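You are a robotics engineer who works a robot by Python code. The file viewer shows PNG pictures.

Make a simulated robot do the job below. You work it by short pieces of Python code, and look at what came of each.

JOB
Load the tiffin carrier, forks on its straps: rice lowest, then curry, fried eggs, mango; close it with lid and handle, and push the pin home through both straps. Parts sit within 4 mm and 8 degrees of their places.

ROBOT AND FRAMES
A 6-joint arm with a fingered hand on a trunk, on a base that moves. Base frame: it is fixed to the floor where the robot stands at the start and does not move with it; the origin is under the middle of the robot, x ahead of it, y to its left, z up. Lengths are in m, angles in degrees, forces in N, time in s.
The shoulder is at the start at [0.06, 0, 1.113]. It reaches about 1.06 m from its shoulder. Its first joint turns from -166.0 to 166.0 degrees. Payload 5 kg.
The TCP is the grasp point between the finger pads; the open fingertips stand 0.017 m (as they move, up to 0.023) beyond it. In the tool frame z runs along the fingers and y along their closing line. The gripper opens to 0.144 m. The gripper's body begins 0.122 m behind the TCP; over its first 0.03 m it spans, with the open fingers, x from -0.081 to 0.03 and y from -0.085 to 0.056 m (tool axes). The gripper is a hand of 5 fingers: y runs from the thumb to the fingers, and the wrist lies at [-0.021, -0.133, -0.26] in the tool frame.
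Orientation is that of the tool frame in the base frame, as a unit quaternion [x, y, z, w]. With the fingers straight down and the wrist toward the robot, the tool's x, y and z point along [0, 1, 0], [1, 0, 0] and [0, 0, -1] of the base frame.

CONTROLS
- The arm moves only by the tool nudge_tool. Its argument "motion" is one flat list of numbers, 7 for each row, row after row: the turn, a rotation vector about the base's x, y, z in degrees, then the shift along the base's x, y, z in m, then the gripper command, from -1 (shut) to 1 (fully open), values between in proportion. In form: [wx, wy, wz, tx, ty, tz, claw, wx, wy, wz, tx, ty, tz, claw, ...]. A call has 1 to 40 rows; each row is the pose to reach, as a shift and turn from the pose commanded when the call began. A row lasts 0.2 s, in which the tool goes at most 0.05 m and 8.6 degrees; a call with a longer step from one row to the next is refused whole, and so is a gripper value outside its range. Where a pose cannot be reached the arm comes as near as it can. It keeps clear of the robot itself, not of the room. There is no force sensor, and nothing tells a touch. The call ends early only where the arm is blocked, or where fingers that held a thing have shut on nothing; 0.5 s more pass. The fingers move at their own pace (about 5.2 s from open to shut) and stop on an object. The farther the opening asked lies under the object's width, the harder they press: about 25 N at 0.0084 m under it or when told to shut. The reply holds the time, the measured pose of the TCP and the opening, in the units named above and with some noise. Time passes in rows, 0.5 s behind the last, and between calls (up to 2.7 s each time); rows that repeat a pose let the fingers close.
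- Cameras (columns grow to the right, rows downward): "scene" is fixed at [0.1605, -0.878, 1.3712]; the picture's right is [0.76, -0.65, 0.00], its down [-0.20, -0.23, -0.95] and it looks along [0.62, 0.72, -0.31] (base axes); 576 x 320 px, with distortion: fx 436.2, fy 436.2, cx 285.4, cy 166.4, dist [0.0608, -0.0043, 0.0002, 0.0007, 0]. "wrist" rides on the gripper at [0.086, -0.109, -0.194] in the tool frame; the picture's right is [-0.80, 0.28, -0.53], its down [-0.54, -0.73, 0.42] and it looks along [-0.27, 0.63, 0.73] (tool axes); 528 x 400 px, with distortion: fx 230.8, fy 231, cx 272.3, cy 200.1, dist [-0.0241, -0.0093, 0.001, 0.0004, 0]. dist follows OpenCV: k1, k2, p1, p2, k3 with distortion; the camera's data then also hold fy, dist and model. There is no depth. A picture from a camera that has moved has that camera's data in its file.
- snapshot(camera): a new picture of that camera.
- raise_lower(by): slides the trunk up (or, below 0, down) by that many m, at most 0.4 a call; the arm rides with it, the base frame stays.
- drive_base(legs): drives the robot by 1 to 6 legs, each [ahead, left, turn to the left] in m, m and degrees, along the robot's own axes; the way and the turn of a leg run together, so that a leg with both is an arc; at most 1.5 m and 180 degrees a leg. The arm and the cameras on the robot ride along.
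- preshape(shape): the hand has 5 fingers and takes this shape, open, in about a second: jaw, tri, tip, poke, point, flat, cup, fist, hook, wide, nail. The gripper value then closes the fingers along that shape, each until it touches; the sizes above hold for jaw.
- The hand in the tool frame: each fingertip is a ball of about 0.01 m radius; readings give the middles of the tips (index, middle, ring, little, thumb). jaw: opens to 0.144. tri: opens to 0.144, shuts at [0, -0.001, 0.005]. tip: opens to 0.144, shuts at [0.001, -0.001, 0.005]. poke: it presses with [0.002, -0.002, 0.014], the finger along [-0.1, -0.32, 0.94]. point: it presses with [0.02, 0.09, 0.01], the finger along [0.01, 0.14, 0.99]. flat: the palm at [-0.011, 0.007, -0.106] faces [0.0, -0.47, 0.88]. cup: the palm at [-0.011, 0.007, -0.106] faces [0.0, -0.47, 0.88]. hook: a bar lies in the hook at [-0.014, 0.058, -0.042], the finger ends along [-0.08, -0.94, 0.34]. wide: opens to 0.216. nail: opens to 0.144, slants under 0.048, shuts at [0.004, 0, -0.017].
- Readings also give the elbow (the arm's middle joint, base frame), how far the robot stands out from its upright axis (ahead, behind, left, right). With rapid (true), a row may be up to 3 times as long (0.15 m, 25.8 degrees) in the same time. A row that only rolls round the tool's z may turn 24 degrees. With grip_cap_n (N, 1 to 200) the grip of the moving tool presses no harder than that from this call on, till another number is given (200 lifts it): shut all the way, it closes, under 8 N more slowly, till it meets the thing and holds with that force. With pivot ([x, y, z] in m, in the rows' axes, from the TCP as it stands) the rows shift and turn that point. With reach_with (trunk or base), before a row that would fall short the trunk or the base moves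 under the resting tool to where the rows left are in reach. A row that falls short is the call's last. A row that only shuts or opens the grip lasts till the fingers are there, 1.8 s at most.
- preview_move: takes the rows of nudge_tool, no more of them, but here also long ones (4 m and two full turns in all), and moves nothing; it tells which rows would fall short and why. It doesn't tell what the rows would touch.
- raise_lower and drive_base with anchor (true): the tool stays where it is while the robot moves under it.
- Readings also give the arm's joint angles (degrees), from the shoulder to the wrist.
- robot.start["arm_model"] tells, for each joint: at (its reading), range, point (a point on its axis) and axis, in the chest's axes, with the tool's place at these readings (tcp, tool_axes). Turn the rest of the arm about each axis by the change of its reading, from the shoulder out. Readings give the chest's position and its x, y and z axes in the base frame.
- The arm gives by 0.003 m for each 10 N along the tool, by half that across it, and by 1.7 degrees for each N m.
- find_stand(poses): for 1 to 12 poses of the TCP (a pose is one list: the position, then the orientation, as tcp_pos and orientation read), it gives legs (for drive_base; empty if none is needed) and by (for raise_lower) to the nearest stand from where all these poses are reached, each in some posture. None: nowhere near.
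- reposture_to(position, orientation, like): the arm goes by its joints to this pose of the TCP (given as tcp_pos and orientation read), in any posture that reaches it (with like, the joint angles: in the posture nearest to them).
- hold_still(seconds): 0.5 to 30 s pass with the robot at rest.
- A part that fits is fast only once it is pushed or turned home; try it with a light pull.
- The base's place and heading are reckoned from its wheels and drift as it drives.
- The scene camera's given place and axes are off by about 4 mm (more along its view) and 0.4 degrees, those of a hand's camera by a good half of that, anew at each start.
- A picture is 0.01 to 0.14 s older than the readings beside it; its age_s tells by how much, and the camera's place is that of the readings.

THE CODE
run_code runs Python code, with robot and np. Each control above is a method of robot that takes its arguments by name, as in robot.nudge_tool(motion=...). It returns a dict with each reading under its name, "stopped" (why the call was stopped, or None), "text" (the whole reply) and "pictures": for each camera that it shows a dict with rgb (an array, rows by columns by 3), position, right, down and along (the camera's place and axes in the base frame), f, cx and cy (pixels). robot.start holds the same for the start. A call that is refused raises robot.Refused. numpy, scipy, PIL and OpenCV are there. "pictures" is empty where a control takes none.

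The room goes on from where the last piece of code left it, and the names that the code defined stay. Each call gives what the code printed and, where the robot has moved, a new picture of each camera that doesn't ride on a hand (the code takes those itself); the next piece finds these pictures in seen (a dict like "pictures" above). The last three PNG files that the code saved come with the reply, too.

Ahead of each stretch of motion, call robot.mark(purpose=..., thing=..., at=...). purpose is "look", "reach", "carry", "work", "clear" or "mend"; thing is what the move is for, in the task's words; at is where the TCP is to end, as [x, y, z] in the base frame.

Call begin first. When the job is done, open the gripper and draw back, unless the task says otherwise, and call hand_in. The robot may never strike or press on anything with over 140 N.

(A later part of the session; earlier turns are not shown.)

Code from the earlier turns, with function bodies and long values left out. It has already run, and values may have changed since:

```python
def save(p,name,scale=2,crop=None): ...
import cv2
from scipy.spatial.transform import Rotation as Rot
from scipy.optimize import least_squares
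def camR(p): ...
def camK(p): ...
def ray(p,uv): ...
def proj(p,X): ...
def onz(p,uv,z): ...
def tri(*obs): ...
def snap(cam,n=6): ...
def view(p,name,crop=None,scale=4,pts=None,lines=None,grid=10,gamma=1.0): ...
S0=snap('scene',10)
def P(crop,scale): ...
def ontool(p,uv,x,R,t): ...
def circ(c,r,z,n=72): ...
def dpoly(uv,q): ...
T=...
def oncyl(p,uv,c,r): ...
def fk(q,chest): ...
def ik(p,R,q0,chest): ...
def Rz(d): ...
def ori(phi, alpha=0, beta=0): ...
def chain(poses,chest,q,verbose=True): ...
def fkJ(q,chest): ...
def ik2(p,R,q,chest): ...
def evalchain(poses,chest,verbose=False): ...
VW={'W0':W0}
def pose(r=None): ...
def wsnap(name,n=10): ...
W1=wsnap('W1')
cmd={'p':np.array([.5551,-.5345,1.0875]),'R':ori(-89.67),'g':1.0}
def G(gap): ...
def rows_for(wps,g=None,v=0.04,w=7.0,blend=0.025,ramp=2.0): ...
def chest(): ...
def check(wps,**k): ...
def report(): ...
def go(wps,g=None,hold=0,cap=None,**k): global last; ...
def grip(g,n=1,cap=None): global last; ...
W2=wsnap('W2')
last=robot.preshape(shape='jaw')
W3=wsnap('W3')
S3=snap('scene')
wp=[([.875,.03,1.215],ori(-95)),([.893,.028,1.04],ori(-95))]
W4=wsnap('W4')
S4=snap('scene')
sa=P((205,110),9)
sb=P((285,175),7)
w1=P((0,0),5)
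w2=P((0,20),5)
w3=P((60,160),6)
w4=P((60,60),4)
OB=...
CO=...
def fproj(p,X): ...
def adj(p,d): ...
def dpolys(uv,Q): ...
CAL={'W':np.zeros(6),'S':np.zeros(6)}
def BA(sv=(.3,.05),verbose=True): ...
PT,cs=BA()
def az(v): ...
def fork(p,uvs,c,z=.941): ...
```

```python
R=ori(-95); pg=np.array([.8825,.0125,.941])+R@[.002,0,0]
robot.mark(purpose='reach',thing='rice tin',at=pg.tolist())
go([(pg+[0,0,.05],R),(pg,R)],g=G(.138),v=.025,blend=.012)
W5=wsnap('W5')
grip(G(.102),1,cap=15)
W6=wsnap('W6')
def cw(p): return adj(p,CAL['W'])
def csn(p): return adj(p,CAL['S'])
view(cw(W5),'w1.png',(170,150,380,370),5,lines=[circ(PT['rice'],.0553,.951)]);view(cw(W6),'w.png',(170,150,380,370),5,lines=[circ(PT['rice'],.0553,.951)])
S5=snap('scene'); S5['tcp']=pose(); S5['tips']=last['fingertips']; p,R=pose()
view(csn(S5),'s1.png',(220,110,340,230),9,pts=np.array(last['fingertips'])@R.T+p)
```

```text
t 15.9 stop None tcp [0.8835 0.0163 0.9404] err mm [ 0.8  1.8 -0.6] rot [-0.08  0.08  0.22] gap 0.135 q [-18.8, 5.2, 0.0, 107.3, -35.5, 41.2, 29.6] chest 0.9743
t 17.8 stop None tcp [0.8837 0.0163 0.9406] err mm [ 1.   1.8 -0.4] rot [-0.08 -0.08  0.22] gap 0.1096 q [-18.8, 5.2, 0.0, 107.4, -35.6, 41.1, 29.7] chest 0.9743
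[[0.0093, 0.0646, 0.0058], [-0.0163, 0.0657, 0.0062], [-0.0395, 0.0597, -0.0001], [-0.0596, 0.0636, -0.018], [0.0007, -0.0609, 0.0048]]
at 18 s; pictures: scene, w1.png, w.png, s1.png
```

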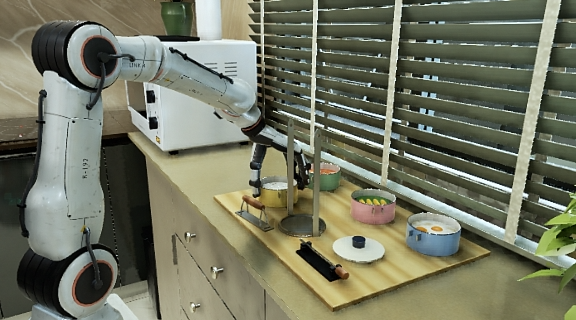

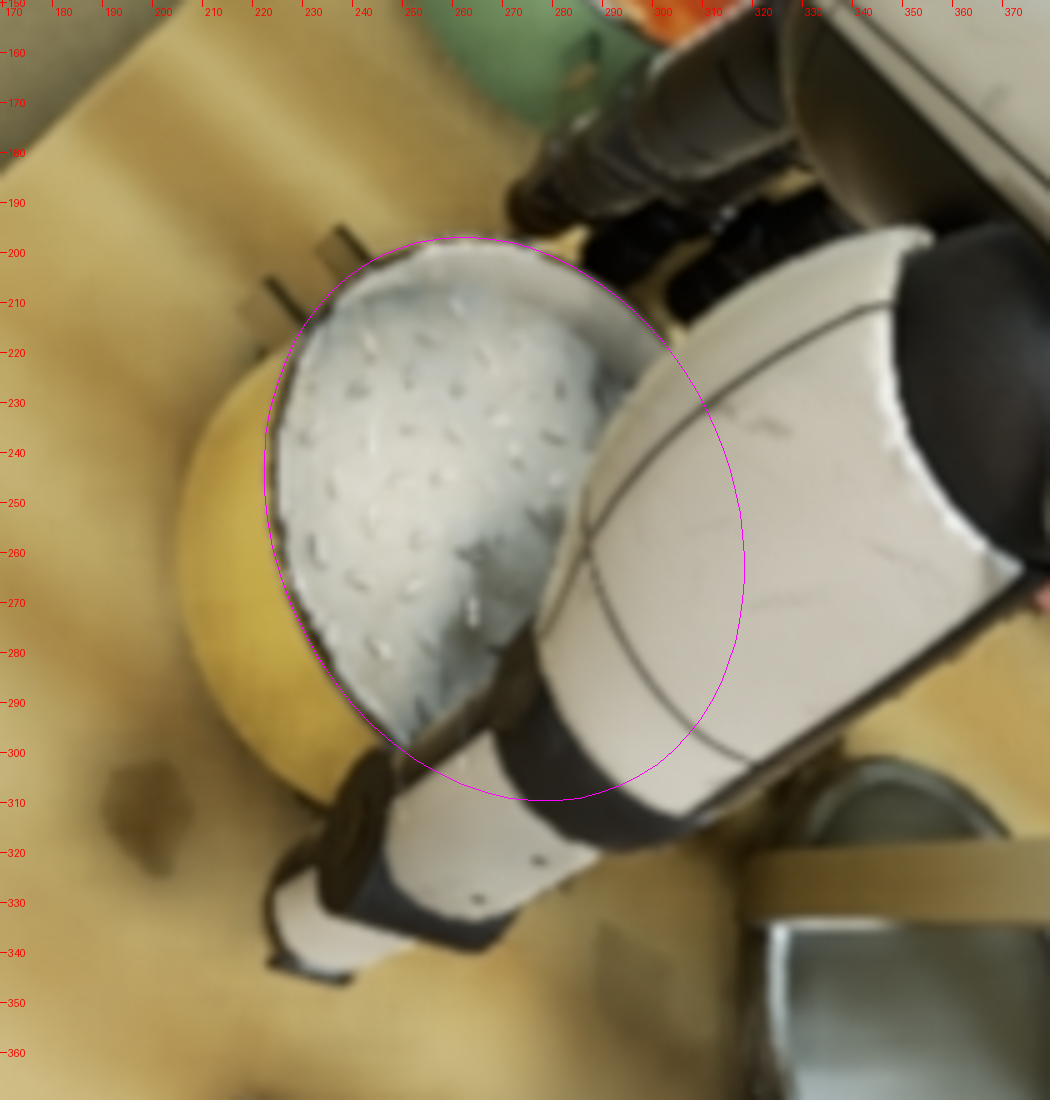

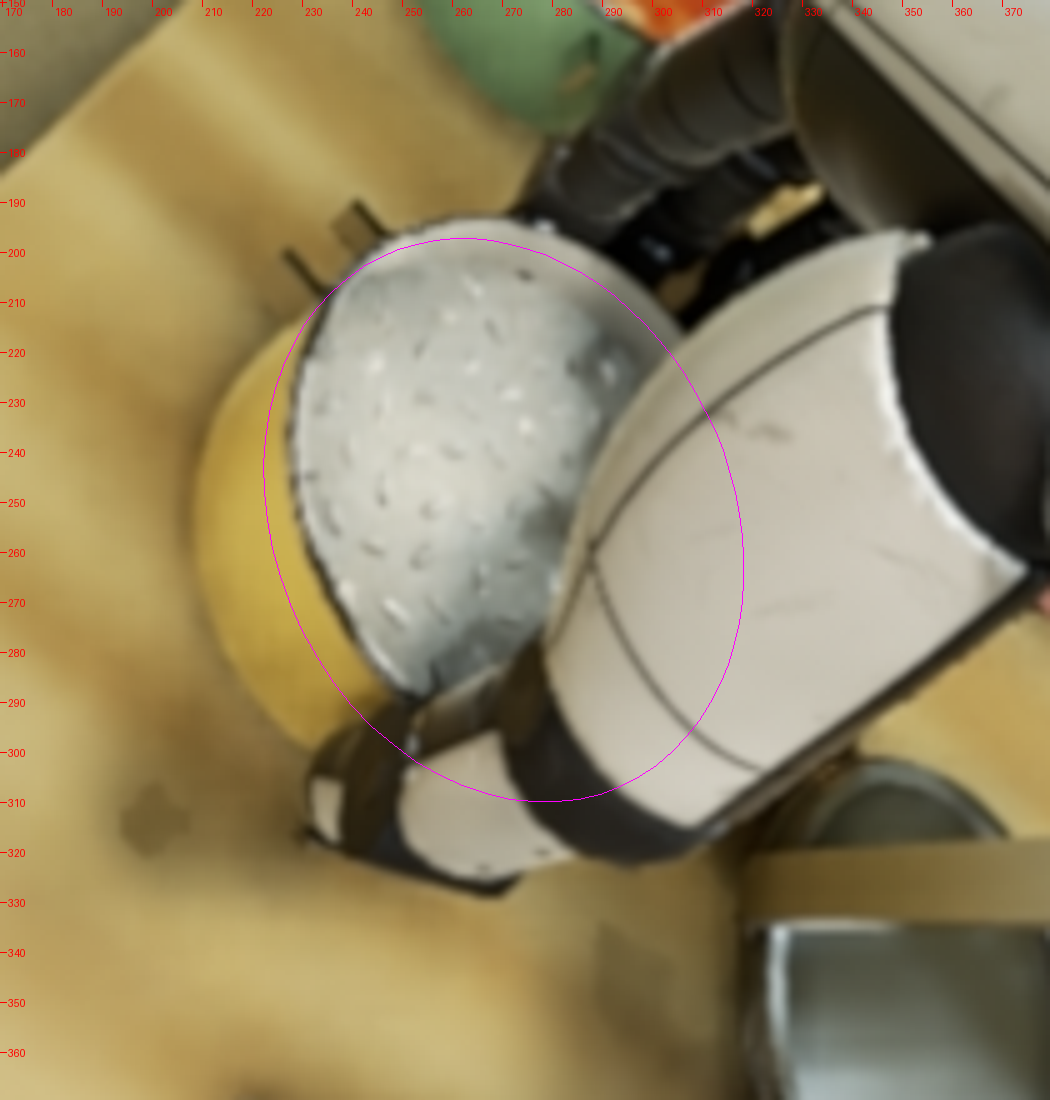

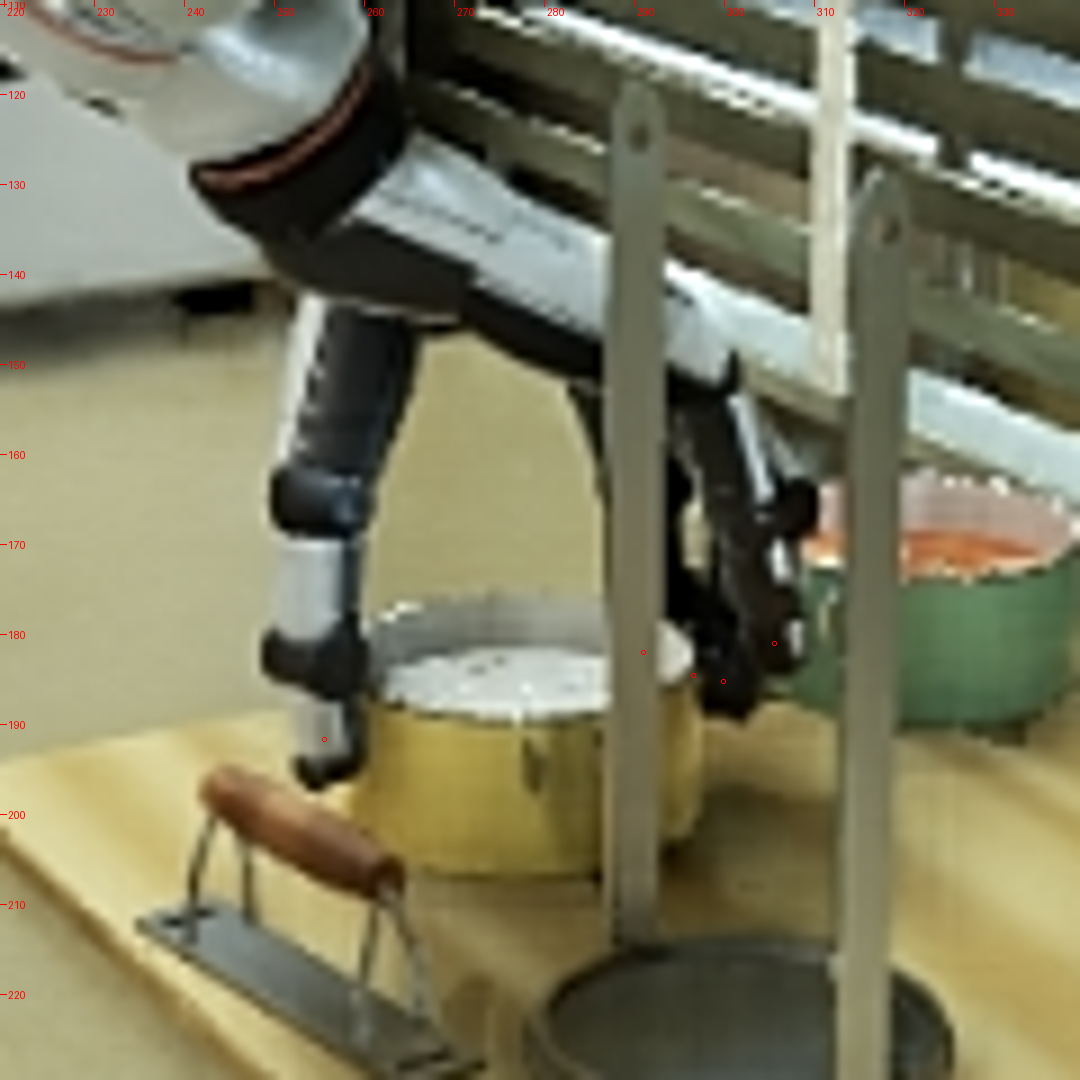

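```python
from scipy.ndimage import map_coordinates
for k,p in VW.items():
    if k[0]=='W':
        t,R=p['tcp']; print(k,R.T@(p['position']-t),np.degrees(Rot.from_matrix(R.T@camR(p)).as_rotvec()))
for k,t,R in [('W2',[.68,-.36,1.17],ori(-92)),('W3',[.79,-.19,1.225],ori(-94)),('W4',[.893,.028,1.04],ori(-95)),('W5',pg,ori(-95)),('W6',pg,ori(-95))]:
    p=VW[k]; print('cmd',k,R.T@(p['position']-t),np.degrees(Rot.from_matrix(R.T@camR(p)).as_rotvec()))
def ring(x,r,ang,dz=0):
    # x: cx,cy,cz, tilt rotvec x,y (deg)
    t=np.radians(np.atleast_1d(ang)); Rt=cv2.Rodrigues(np.radians([x[3],x[4],0.]))[0] if len(x)>3 else np.eye(3)
    return np.stack([r*np.cos(t),r*np.sin(t),0*t+dz],1)@Rt.T+np.array(x[:3])
def rimpts(p,x,angs,r=.055,w=3.,thr=12):
    g=p['rgb'].astype(float).mean(2); A=fproj(p,ring(x,r,angs)); B=fproj(p,ring(x,r,np.array(angs)+1.)); out=[]
    for a_,b_ in zip(A,B):
        d=(b_-a_)/np.linalg.norm(b_-a_); n=np.array([d[1],-d[0]]); s=np.arange(-w-2,w+2.01,.1)
        pr=np.mean([map_coordinates(g,(a_+d*k+s[:,None]*n).T[::-1],order=3) for k in (-.7,0,.7)],0)
        sc=(pr[:-40]+pr[40:])/2-pr[20:-20]; i=sc.argmax()
        if 0<i<len(sc)-1 and min(pr[i],pr[i+40])-pr[i+20]>thr: out.append(a_+n*s[i+20])
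    return np.array(out)
def rimfit(p,x0,angs,r=.055,free=(0,1),w=(4,2),thr=12):
    x=np.r_[x0,0,0][:5].astype(float); free=list(free); sc=np.array([.001,.001,.001,1,1])[free]
    for ww in w:
        U=rimpts(p,x,angs,r,ww,thr)
        def f(y):
            z=x.copy(); z[free]=y*sc; return dpolys(fproj(p,ring(z,r,np.arange(0,361,3))),U)
        s=least_squares(f,x[free]/sc,loss='cauchy',f_scale=.3); x[free]=s.x*sc
    ok=np.abs(s.fun)<.8; print('rim',x,'n',ok.sum(),'/',len(U),'rms',s.fun[ok].std().round(2))
    return x,U[ok]
def dots(p,U,z=.95): return np.array([ray(p,u)[0]+.3*ray(p,u)[1] for u in U])
an=np.arange(-30,170,4.)
x5,U5=rimfit(cw(W5),[.8827,.0123,.950],an); x6,U6=rimfit(cw(W6),[.890,.0123,.950],an); rimfit(cw(W5),x5,an,free=range(5)); rimfit(cw(W6),x6,an,free=range(5))
x4,U4=rimfit(cw(W4),[.8827,.0123,.950],np.arange(-50,190,4.))
x3,U3=rimfit(cw(W3),[.8827,.0123,.950],np.arange(0,360,6.));x2,U2=rimfit(cw(W2),[.8827,.0123,.950],np.arange(0,360,6.))
p,R=pose(); tips=np.array(last['fingertips'])@R.T+p; print(tips,np.hypot(*(tips[:,:2]-x6[:2]).T))
view(cw(W6),'w.png',(190,170,330,340),8,pts=np.r_[dots(cw(W6),U6),tips],lines=[ring(x6,.055,np.arange(0,361,5))])
p,R=W3['tcp']; view(cw(W3),'w1.png',(200,160,340,360),7,pts=np.array(S3['tips'])@R.T+p,gamma=.6)
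```

```text
W0 [ 0.0854 -0.1078 -0.193 ] [-34.9281  46.0315 142.2257]
W1 [ 0.0865 -0.1088 -0.1933] [-35.0915  45.8345 142.1127]
W2 [ 0.0884 -0.108  -0.1939] [-35.0821  45.7531 142.1664]
W3 [ 0.0875 -0.1081 -0.192 ] [-34.9614  45.8923 142.329 ]
W4 [ 0.0874 -0.1095 -0.1933] [-34.8734  45.9303 142.2175]
W5 [ 0.0853 -0.1094 -0.1935] [-35.1266  46.0034 142.2036]
W6 [ 0.0853 -0.1092 -0.1936] [-35.0936  45.9275 142.1909]
cmd W2 [ 0.0892 -0.1068 -0.1936] [-35.1031  45.1875 142.3211]
cmd W3 [ 0.0864 -0.1087 -0.1934] [-34.5244  45.7755 142.131 ]
cmd W4 [ 0.0853 -0.1093 -0.1926] [-34.8284  45.8238 141.9987]
cmd W5 [ 0.0871 -0.1088 -0.1929] [-35.0811  45.8973 141.9848]
cmd W6 [ 0.087  -0.109  -0.1929] [-35.0966  46.0323 141.934 ]
rim [0.883  0.0107 0.95   0.     0.    ] n 24 / 27 rms 0.3
rim [0.8906 0.0098 0.95   0.     0.    ] n 22 / 23 rms 0.34
rim [ 0.8811  0.0115  0.9538 -0.3319  0.3443] n 27 / 27 rms 0.21
rim [ 0.8919  0.0092  0.9509 -3.0186 -2.8688] n 22 / 23 rms 0.23
rim [0.8826 0.0122 0.95   0.     0.    ] n 27 / 27 rms 0.3
rim [0.8828 0.013  0.95   0.     0.    ] n 28 / 31 rms 0.26
rim [0.8827 0.0124 0.95   0.     0.    ] n 31 / 32 rms 0.25
[[ 0.9489  0.0202  0.9349]
 [ 0.9478 -0.0054  0.9345]
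 [ 0.9399 -0.028   0.9408]
 [ 0.9421 -0.0484  0.9588]
 [ 0.8231  0.0221  0.9357]] [0.0591 0.0592 0.0621 0.0777 0.0687]
at 18 s; pictures: w.png, w1.png
```

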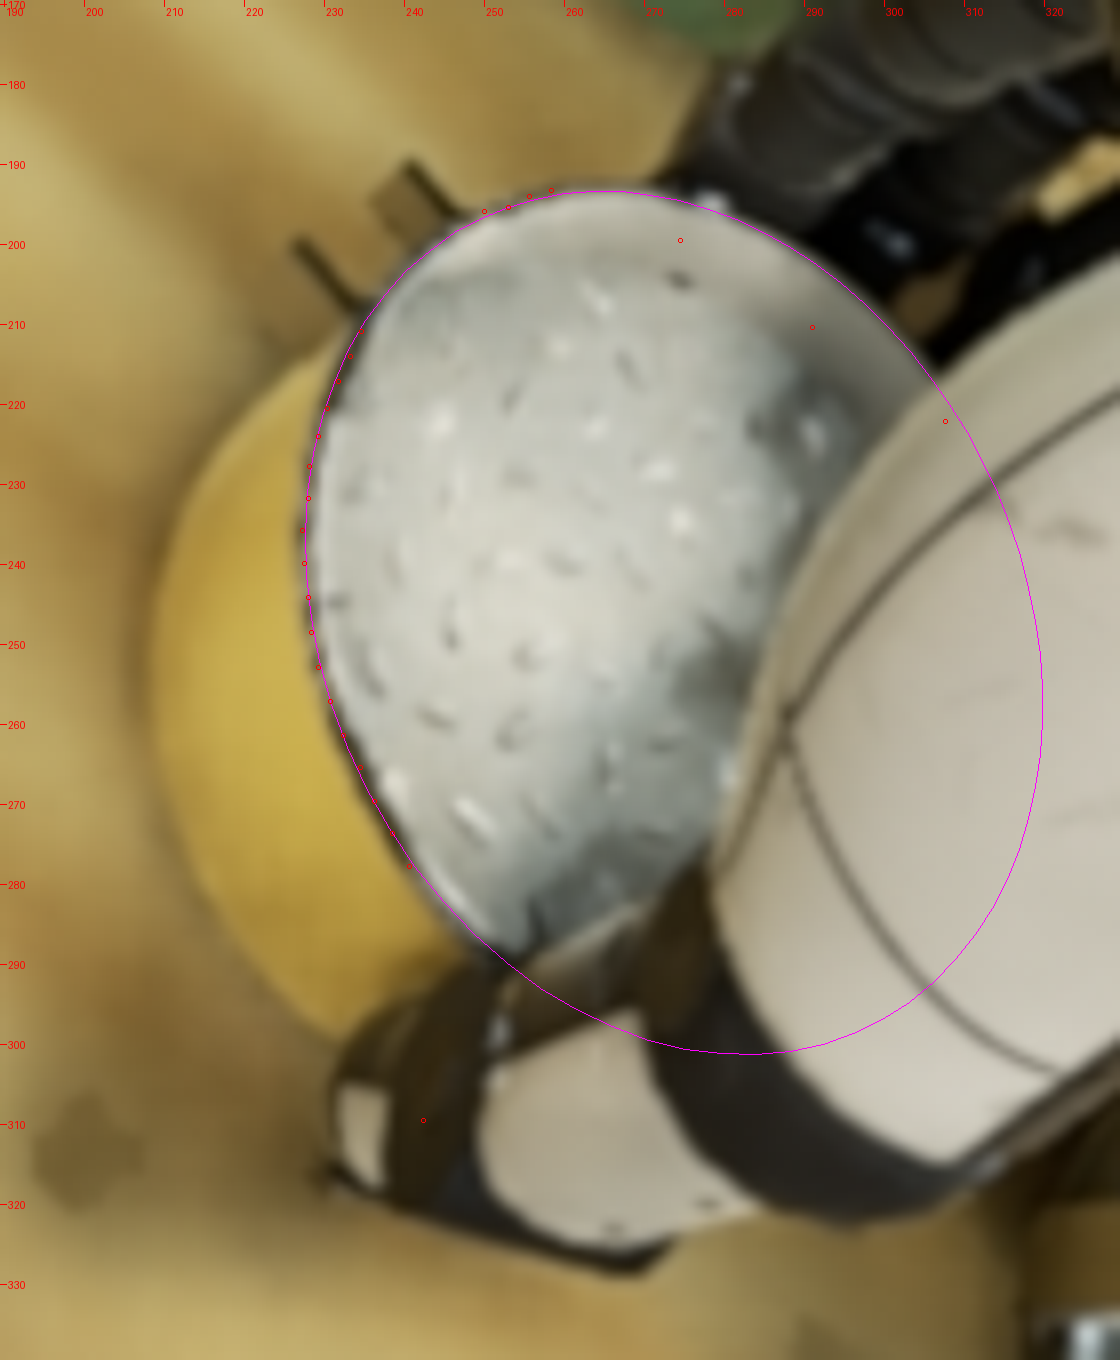

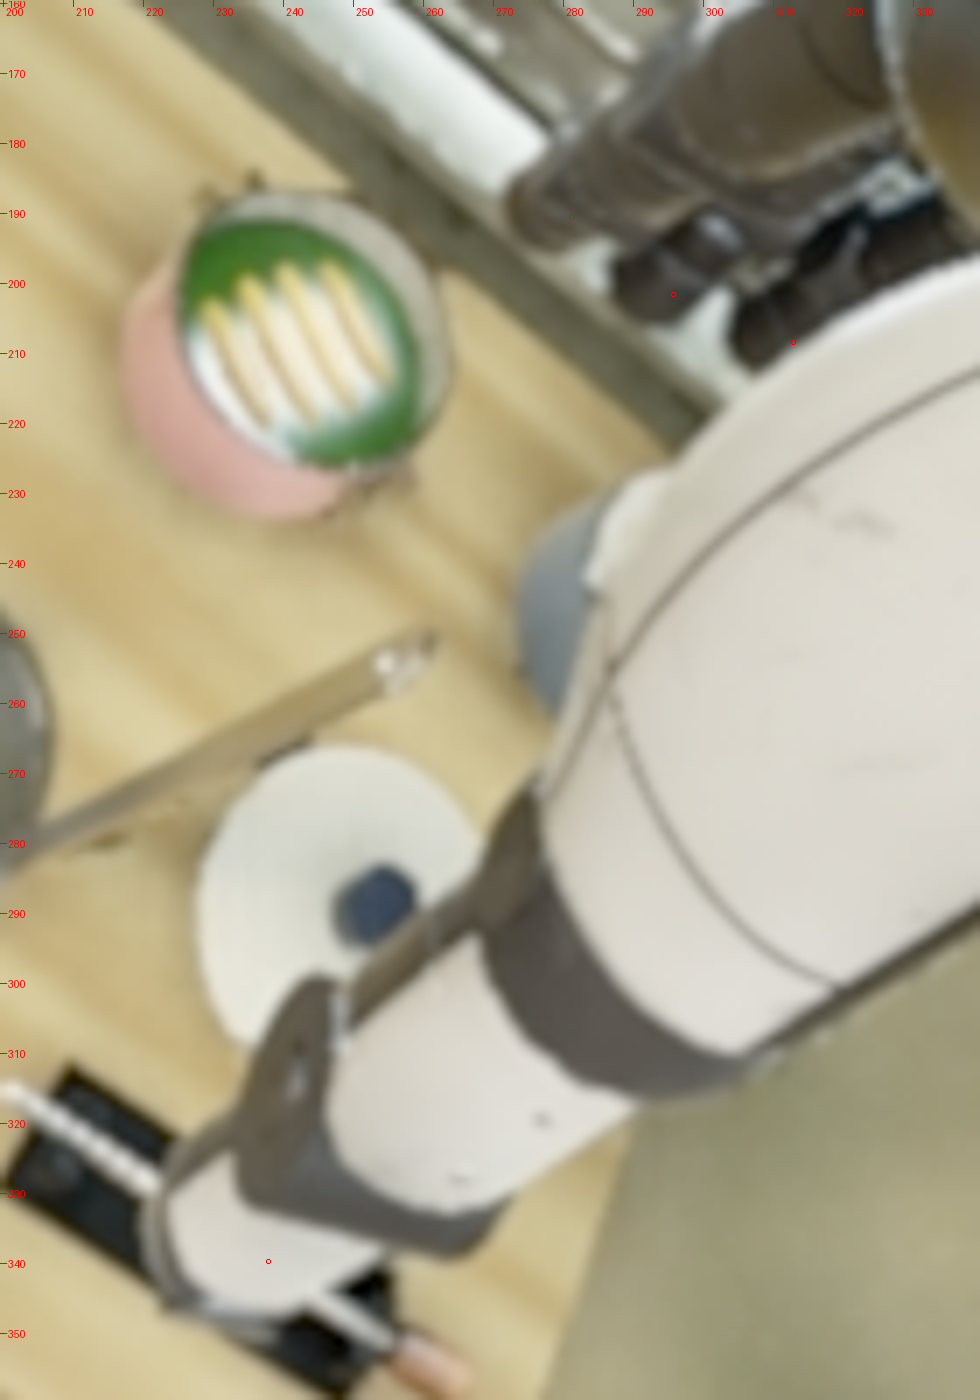

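```python
HE_p=np.array([.0864,-.1087,-.1935]); HE_R=Rot.from_rotvec([-35.01,45.9,142.2],degrees=True).as_matrix()
def tcpcam(p):
    R=camR(p)@HE_R.T; return p['position']-R@HE_p,R
pe=np.array([.926,.064,.9405])
robot.mark(purpose='carry',thing='rice tin',at=pe.tolist())
wp=[(pg+[.002,.004,.018],ori(-97)),(pe+[-.002,-.002,.018],ori(-149)),(pe,ori(-151))]
check(wp,v=.015,w=5,blend=.008); go(wp,v=.015,w=5,blend=.008)
W7=wsnap('W7'); S7=snap('scene'); S7['tcp']=pose(); S7['tips']=last['fingertips']; p,R=pose()
view(cw(W7),'w.png',None,2.8,grid=20); view(csn(S7),'s1.png',(220,110,340,230),9,pts=np.array(last['fingertips'])@R.T+p)
```

```text
rows 15 err,dq [0.2626 6.1415] j5,lim,arm,cam [42.1084 40.1513  0.1132  0.2175] q [-31.  31.  73. -67.  96.  71.]
t 21.3 stop None tcp [0.9258 0.064  0.9413] err mm [-0.2  0.   0.8] rot [-0.14  0.08  0.18] gap 0.1096 q [-30.5, 30.3, 0.0, 73.2, -66.9, 96.3, 70.4] chest 0.9743
at 21 s; pictures: scene, w.png, s1.png
```

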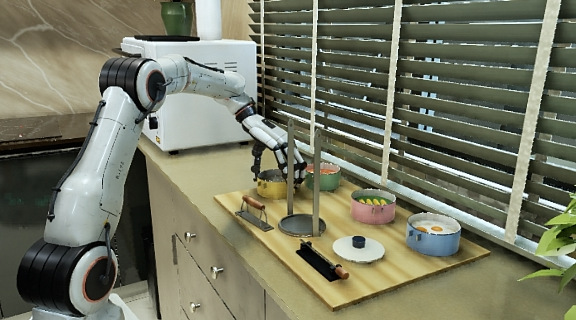

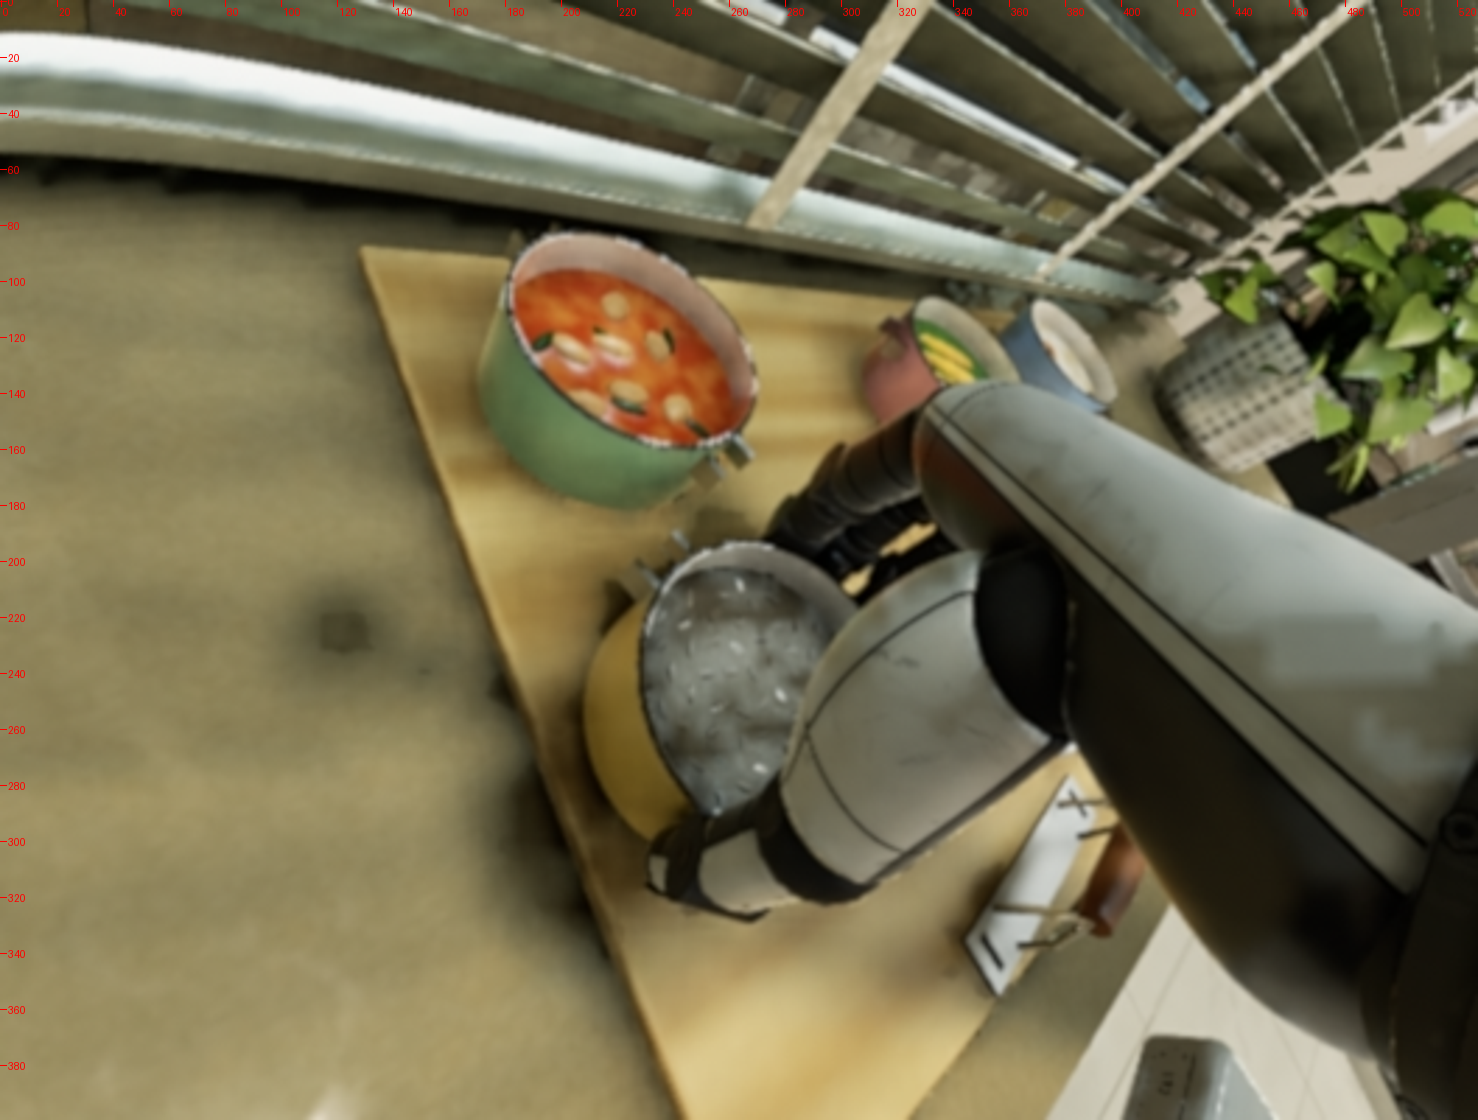

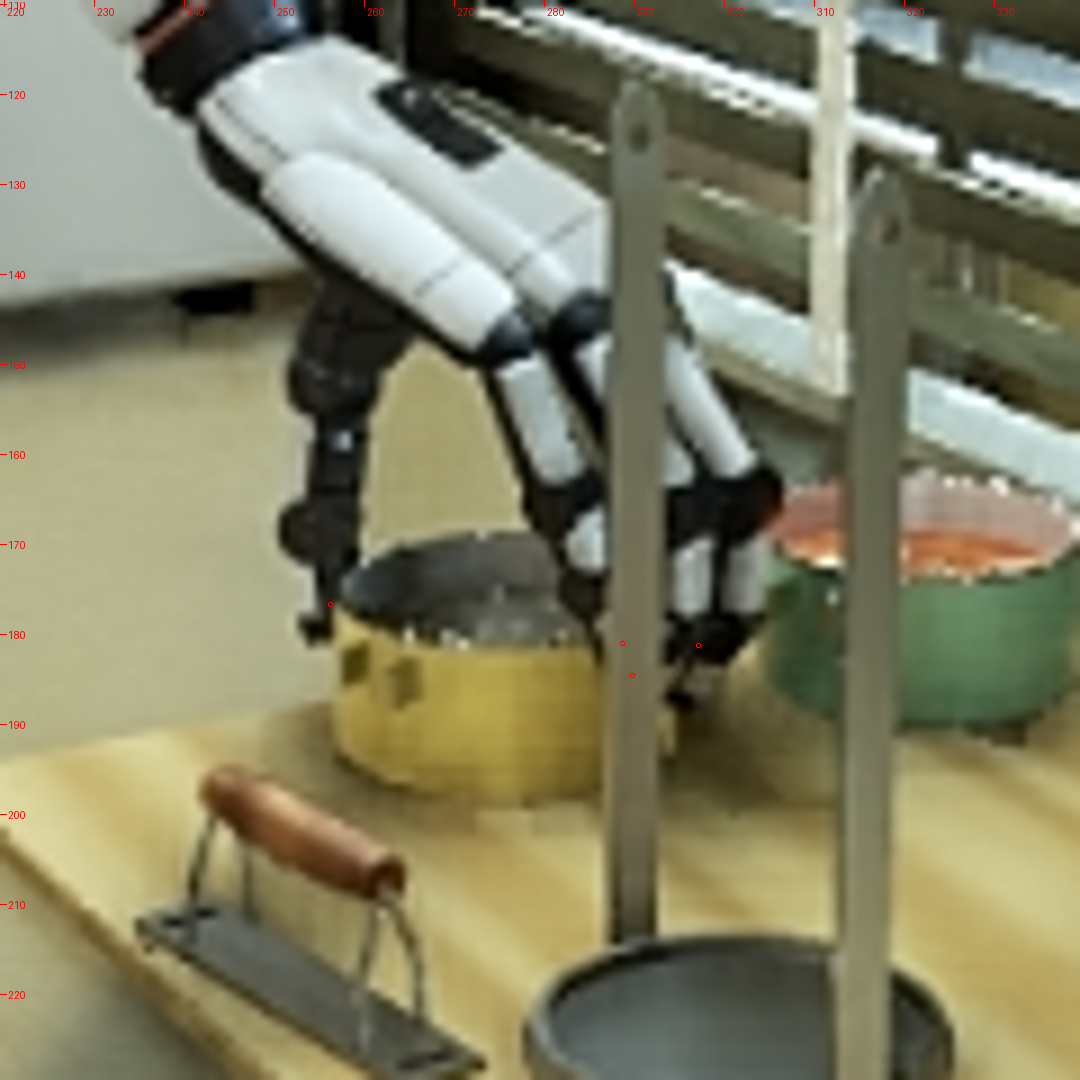

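```python
robot.mark(purpose='reach',thing='rice tin',at=[.925,.062,.943])
grip(G(.140),1)
W8=wsnap('W8',16)
view(cw(W8),'w.png',(325,260,420,370),12,pts=[PT[k] for k in ('h1','h4','slotL','slotR','h3')])
view(cw(W8),'w1.png',(115,70,320,320),6,lines=[circ(PT['curry'],.055,.951)])
```

```text
t 22.6 stop None tcp [0.926  0.0638 0.941 ] err mm [ 0.  -0.2  0.5] rot [-0.14  0.08  0.18] gap 0.1358 q [-30.4, 30.3, 0.0, 73.2, -66.8, 96.2, 70.4] chest 0.9743
[[0.0088, 0.079, 0.0049], [-0.0161, 0.0794, 0.0064], [-0.0388, 0.0795, 0.0013], [-0.0604, 0.0741, -0.0238], [0.0, -0.0803, 0.0041]]
at 23 s; pictures: scene, w.png, w1.png
```

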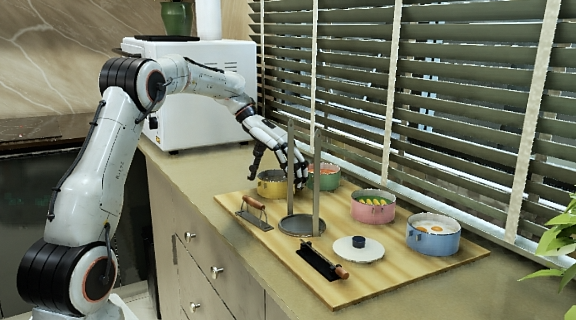

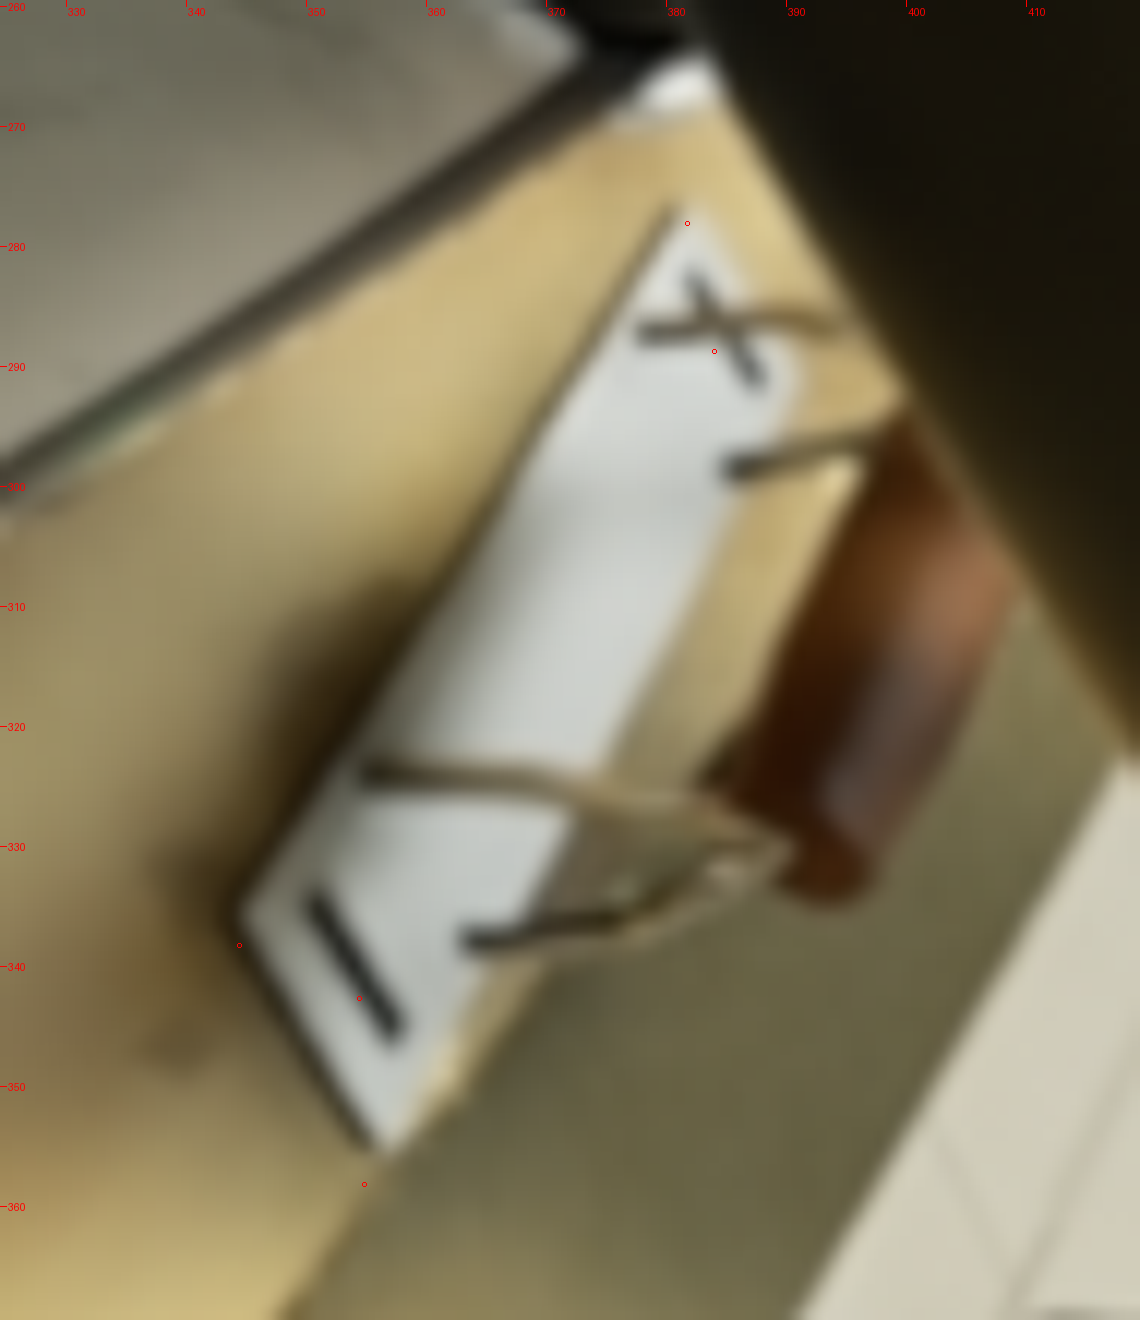

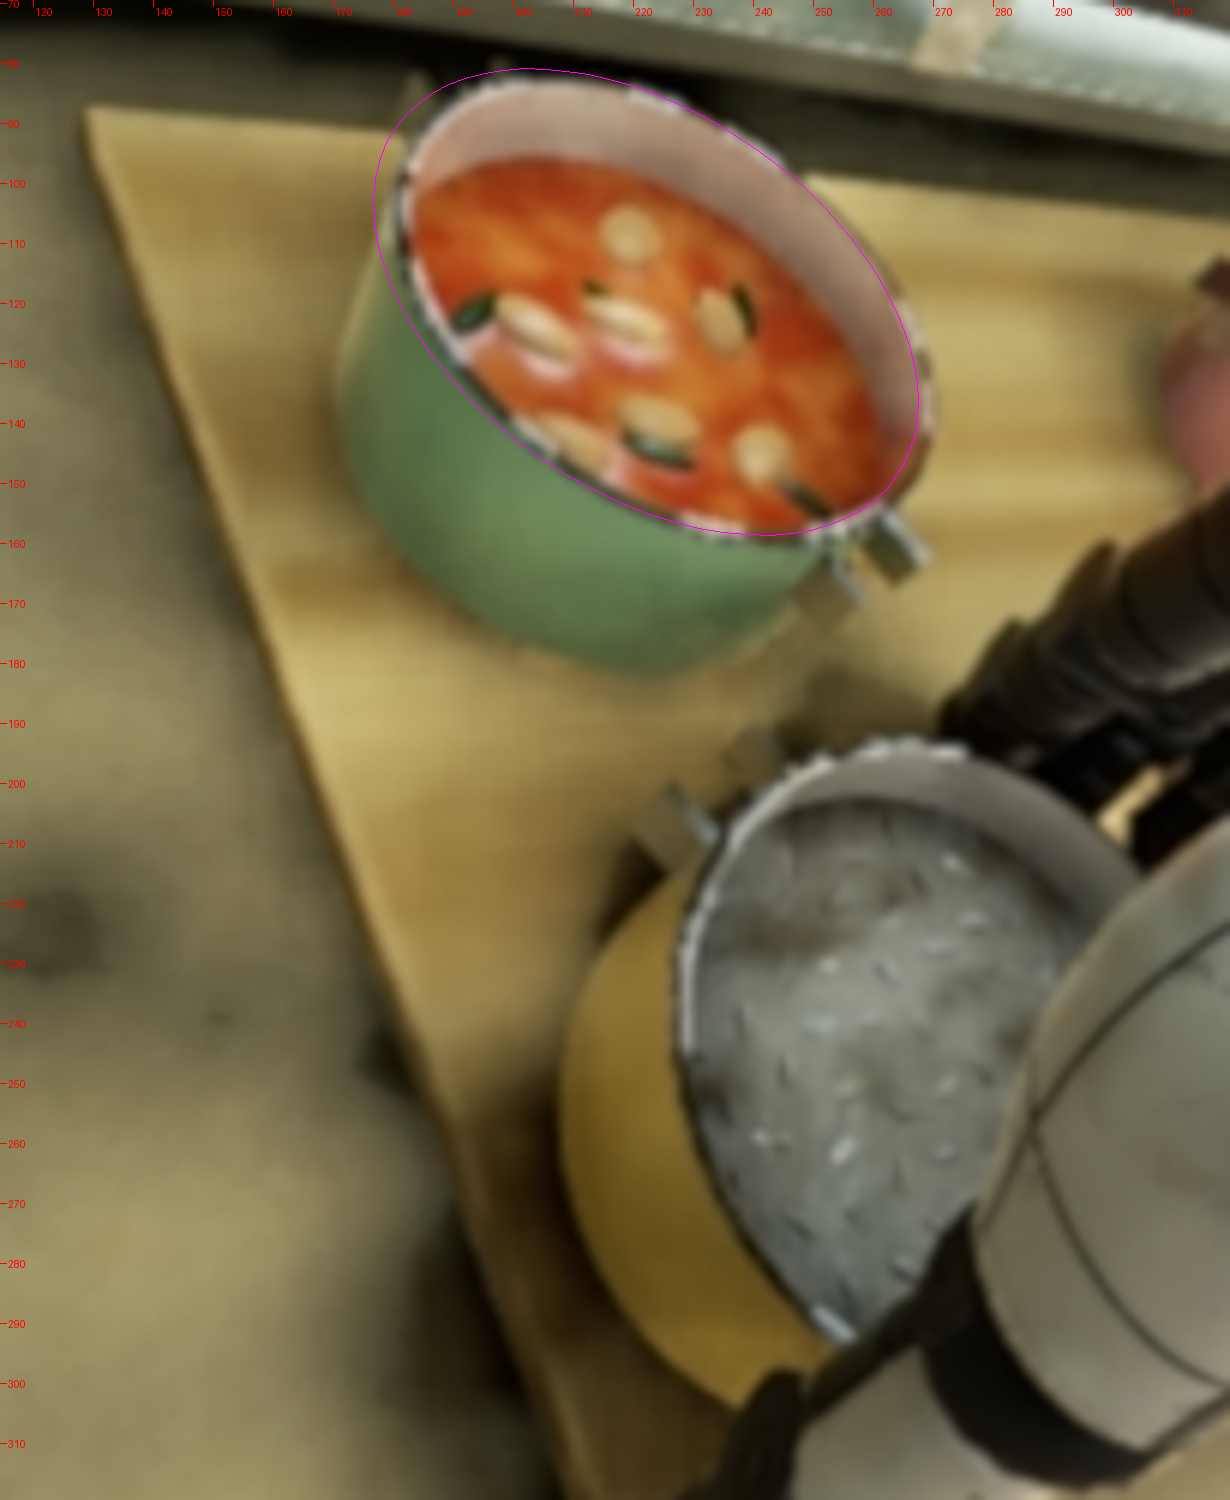

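```python
a=P((325,260),12); b=P((115,70),6)
for k,u in {'h1':a(387,1160),'h4':a(236,915),'slotL':a(355,966),'slotR':a(726,330),'h3':a(680,198)}.items(): OB[k]['W8']=u
OB['bBL']={'W8':b(87,106),'W4':w4(739,305)}
CO['curry']['W8']=[b(*q) for q in [(402,215),(420,140),(480,92),(560,78),(660,102),(780,168),(880,275),(932,400),(900,500),(780,540),(680,520),(560,452),(460,355)]]
CO['rice'].update(W2=U2,W3=U3,W4=U4,W5=U5)
CO['held']={'W6':U6}
W6['tips']=np.array(S5['tips'])
EXTRA=[]
def ex1(PTs,cs):
    r=[(PTs['held'][2:]-PTs['rice'][2:])/.0003]
    t,R=tcpcam(VW['W6']); tp=W6['tips']@R.T+t; d=np.hypot(*(tp[:,:2]-PTs['held'][:2]).T); r.append([((d[0]+d[1])/2-d[4])/.003])
    t,R=tcpcam(VW['W3']); r.append((fproj(cs['W3'],np.array(S3['tips'])[:2]@R.T+t)-[[278.3,188.7],[293.6,199.3]]).ravel()/1.)
    r+=[(PTs[k][2:]-PTs['rice'][2:])/.0002 for k in ('curry','mango','eggs')]
    r+=[[(PTs[k][2]-PTs['bFR'][2])/.001] for k in ('bFL','bBL','bBR')]
    return np.concatenate(r)
EXTRA.append(ex1)
def BA(sv=(.3,.05),verbose=True):
    views=sorted({v for o in list(OB.values())+list(CO.values()) for v in o}); wv=[v for v in views if v[0]=='W']
    pn=list(OB); cn=list(CO)
    X0=[tri(*[(VW[v],u) for v,u in OB[k].items()])[0]*1000 for k in pn]
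    C0=[PT[k]*1000 for k in cn]
    x0=np.r_[CAL['W'],CAL['S'],np.zeros(6*len(wv)),np.ravel(X0),np.ravel(C0)]; i1=12+6*len(wv); i2=i1+3*len(pn)
    def cams(x): return {v:adj(VW[v],x[6:12] if v[0]=='S' else x[:6]+x[12+6*wv.index(v):18+6*wv.index(v)]) for v in views}
    def f(x):
        cs=cams(x); X=x[i1:i2].reshape(-1,3)/1000; Cc=x[i2:].reshape(-1,4)/1000
        r=[x[:6]/[3,3,4,.25,.25,.25],x[6:12]/[6,6,8,.5,.5,.5],(x[12:i1].reshape(-1,6)/np.repeat(sv,3)).ravel()]
        for v in views:
            idx=[i for i,k in enumerate(pn) if v in OB[k]]
            if idx: r.append((fproj(cs[v],X[idx])-np.array([OB[pn[i]][v] for i in idx])).ravel()/.35)
        for k,c in zip(cn,Cc):
            for v,u in CO[k].items(): r.append(dpolys(fproj(cs[v],circ(c,c[3],c[2])),u)/(.4*max(1,len(u)/10)**.5))
        D=dict(zip(pn,X)); D.update(zip(cn,Cc))
        return np.concatenate(r+[e(D,cs) for e in EXTRA])
    r=least_squares(f,x0,loss='soft_l1',f_scale=2,max_nfev=20); x=r.x
    sd=np.sqrt(np.diag(np.linalg.inv(r.jac.T@r.jac)))
    CAL['W'],CAL['S']=x[:6],x[6:12]; cs=cams(x)
    D=dict(zip(pn,x[i1:i2].reshape(-1,3)/1000)); D.update(zip(cn,x[i2:].reshape(-1,4)/1000))
    print('rms',np.sqrt(np.mean(r.fun**2)),'W',x[:6].round(2),sd[:6].round(2),'S',x[6:12].round(2))
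    if verbose:
        for i,v in enumerate(wv): print(v,x[12+6*i:18+6*i].round(2))
        for k in pn: print(k,D[k],{v:round(float(np.linalg.norm(fproj(cs[v],D[k])[0]-u)),1) for v,u in OB[k].items()})
        for k in cn: print(k,D[k])
    return D,cs
PT['held']=np.array([.89,.01,.95,.055])
PT,cs=BA()
```

```text
rms 0.7088351552462389 W [ 1.14  3.15 -5.11 -0.05  0.09 -0.17] [0.86 0.77 1.4  0.08 0.07 0.06] S [-3.22 -2.74  5.03 -0.36 -0.04 -0.26]
W1 [ 0.01 -0.    0.06 -0.   -0.01  0.01]
W2 [-0.09 -0.06 -0.16  0.   -0.02  0.01]
W3 [ 0.25  0.08  0.08  0.01  0.03 -0.06]
W4 [ 0.05  0.13  0.87 -0.04  0.01  0.01]
W5 [-0.56  0.04 -0.08 -0.01 -0.05  0.01]
W6 [-0.02  0.02  0.01 -0.   -0.   -0.  ]
W8 [ 0.25 -0.18 -0.62  0.04  0.05  0.01]
bFL [0.7671 0.1596 0.8948] {'S0': 0.4, 'W4': 0.1}
bFR [ 0.6536 -0.426   0.8958] {'S0': 0.2, 'W1': 0.3, 'W2': 0.3, 'W3': 0.4}
bBR [ 1.0631 -0.5074  0.8966] {'S0': 0.3, 'W1': 0.3}
st1 [ 0.7281 -0.2439  0.901 ] {'S0': 0.1, 'W1': 0.2, 'W2': 0.1, 'W3': 0.1}
st2 [ 0.7037 -0.371   0.901 ] {'S0': 0.3, 'W1': 0.4, 'W2': 0.0, 'W3': 0.2}
st3 [ 0.7669 -0.2518  0.9025] {'W2': 0.1, 'W3': 0.1}
h1 [0.7442 0.0155 0.9016] {'S0': 0.5, 'W2': 0.2, 'W3': 0.2, 'W8': 0.5}
h2 [ 0.7369 -0.1225  0.9002] {'S0': 0.4, 'W1': 0.2, 'W2': 0.2, 'W3': 0.1}
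h3 [ 0.7649 -0.1238  0.9004] {'S0': 0.4, 'W1': 0.1, 'W2': 0.3, 'W3': 0.4, 'W8': 0.9}
h4 [0.7721 0.0132 0.9004] {'W3': 0.5, 'W4': 0.4, 'W8': 0.2}
slotL [0.7574 0.0043 0.9019] {'S0': 0.5, 'W3': 0.2, 'W4': 0.4, 'W8': 0.5}
slotR [ 0.7517 -0.113   0.902 ] {'S0': 0.2, 'W1': 0.3, 'W2': 0.1, 'W3': 0.2, 'W8': 0.4}
holeL [ 0.8363 -0.1009  1.1424] {'S0': 0.2, 'W2': 0.1}
holeR [ 0.8144 -0.2146  1.1414] {'S0': 0.5, 'W2': 0.1, 'W3': 0.4}
topL [ 0.8371 -0.0992  1.1564] {'S0': 0.1, 'W2': 0.0, 'W3': 0.0}
topR [ 0.8144 -0.2147  1.156 ] {'S0': 0.5, 'W2': 0.2, 'W3': 0.3}
knob [ 0.838  -0.3258  0.9272] {'S0': 0.7, 'W1': 0.4, 'W2': 0.5, 'W3': 0.4}
pintip [ 0.751  -0.2308  0.919 ] {'S0': 0.5, 'W1': 0.6, 'W2': 0.6, 'W3': 0.4}
pinend [ 0.718  -0.3972  0.9204] {'S0': 0.4, 'W1': 0.4, 'W2': 0.0, 'W3': 0.3}
pinneck [ 0.7217 -0.373   0.9202] {'W1': 0.4, 'W2': 0.7, 'W3': 0.5}
gripL [ 0.7562 -0.0131  0.9505] {'S0': 0.2, 'W2': 0.5, 'W3': 0.4}
gripR [ 0.7525 -0.0963  0.9491] {'S0': 0.3, 'W1': 0.1, 'W2': 0.2, 'W3': 0.2}
bBL [1.1782 0.0784 0.8963] {'W8': 0.1, 'W4': 0.4}
rice [0.8776 0.0103 0.9528 0.0554]
mango [ 1.0084 -0.2267  0.9527  0.0553]
eggs [ 0.9859 -0.4114  0.9529  0.0556]
curry [1.0704 0.02   0.9528 0.0552]
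held [0.8856 0.0087 0.9528 0.0555]
at 23 s; pictures: none, as the robot has not moved
```

```python
ZR=.9528; ZB=.8985; RT=.0553
x8,U8=rimfit(cw(W8),[.926,.06,ZR],np.arange(-85,115,4.),r=RT,thr=6)
print(fork(cw(W8),[b(669,783),b(752,725)],x8,.944), fork(cw(W6),[P((190,170),8)(297,240),P((190,170),8)(407,162)],PT['held'],.944))
GP=np.array([0,0,.004])
def gpose(c,z,phi,al=48): 
    R=ori(phi,al); return np.array([c[0],c[1],z])-R@GP,R
wp=[gpose(x8,.9425,-164)]
check(wp); go(wp,w=6)
W9=wsnap('W9',16); S9=snap('scene'); p,R=tcpcam(W9); print(p-cmd['p'],np.degrees(Rot.from_matrix(R@cmd['R'].T).as_rotvec()))
view(cw(W9),'w.png',None,2.8,grid=20,lines=[ring(x8,RT,np.arange(0,361,5)),circ(PT['curry'],RT,ZR)]); view(csn(S9),'s1.png',(200,110,330,230),9,pts=np.array(last['fingertips'])@R.T+p)
```

```text
rim [0.9228 0.0611 0.9528 0.     0.    ] n 23 / 26 rms 0.28
[(np.float64(16.6), np.float64(0.0671)), (np.float64(-1.5), np.float64(0.0673))] [(np.float64(72.2), np.float64(0.0677)), (np.float64(54.0), np.float64(0.0682))]
rows 10 err,dq [ 0.2234 11.7466] j5,lim,arm,cam [63.0671 14.1491  0.2152  0.2419] q [-36.  12. 114. -90.  63. 158.]
t 25.2 stop None tcp [0.9207 0.0629 0.9453] err mm [0.7 2.6 0.1] rot [-0.07 -0.17  0.32] gap 0.1362 q [-36.3, 11.9, 0.0, 114.0, -90.6, 62.8, 158.2] chest 0.9743
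[ 0.0002  0.0005 -0.0018] [ 0.0319 -0.1094  0.1959]
at 25 s; pictures: scene, w.png, s1.png
```

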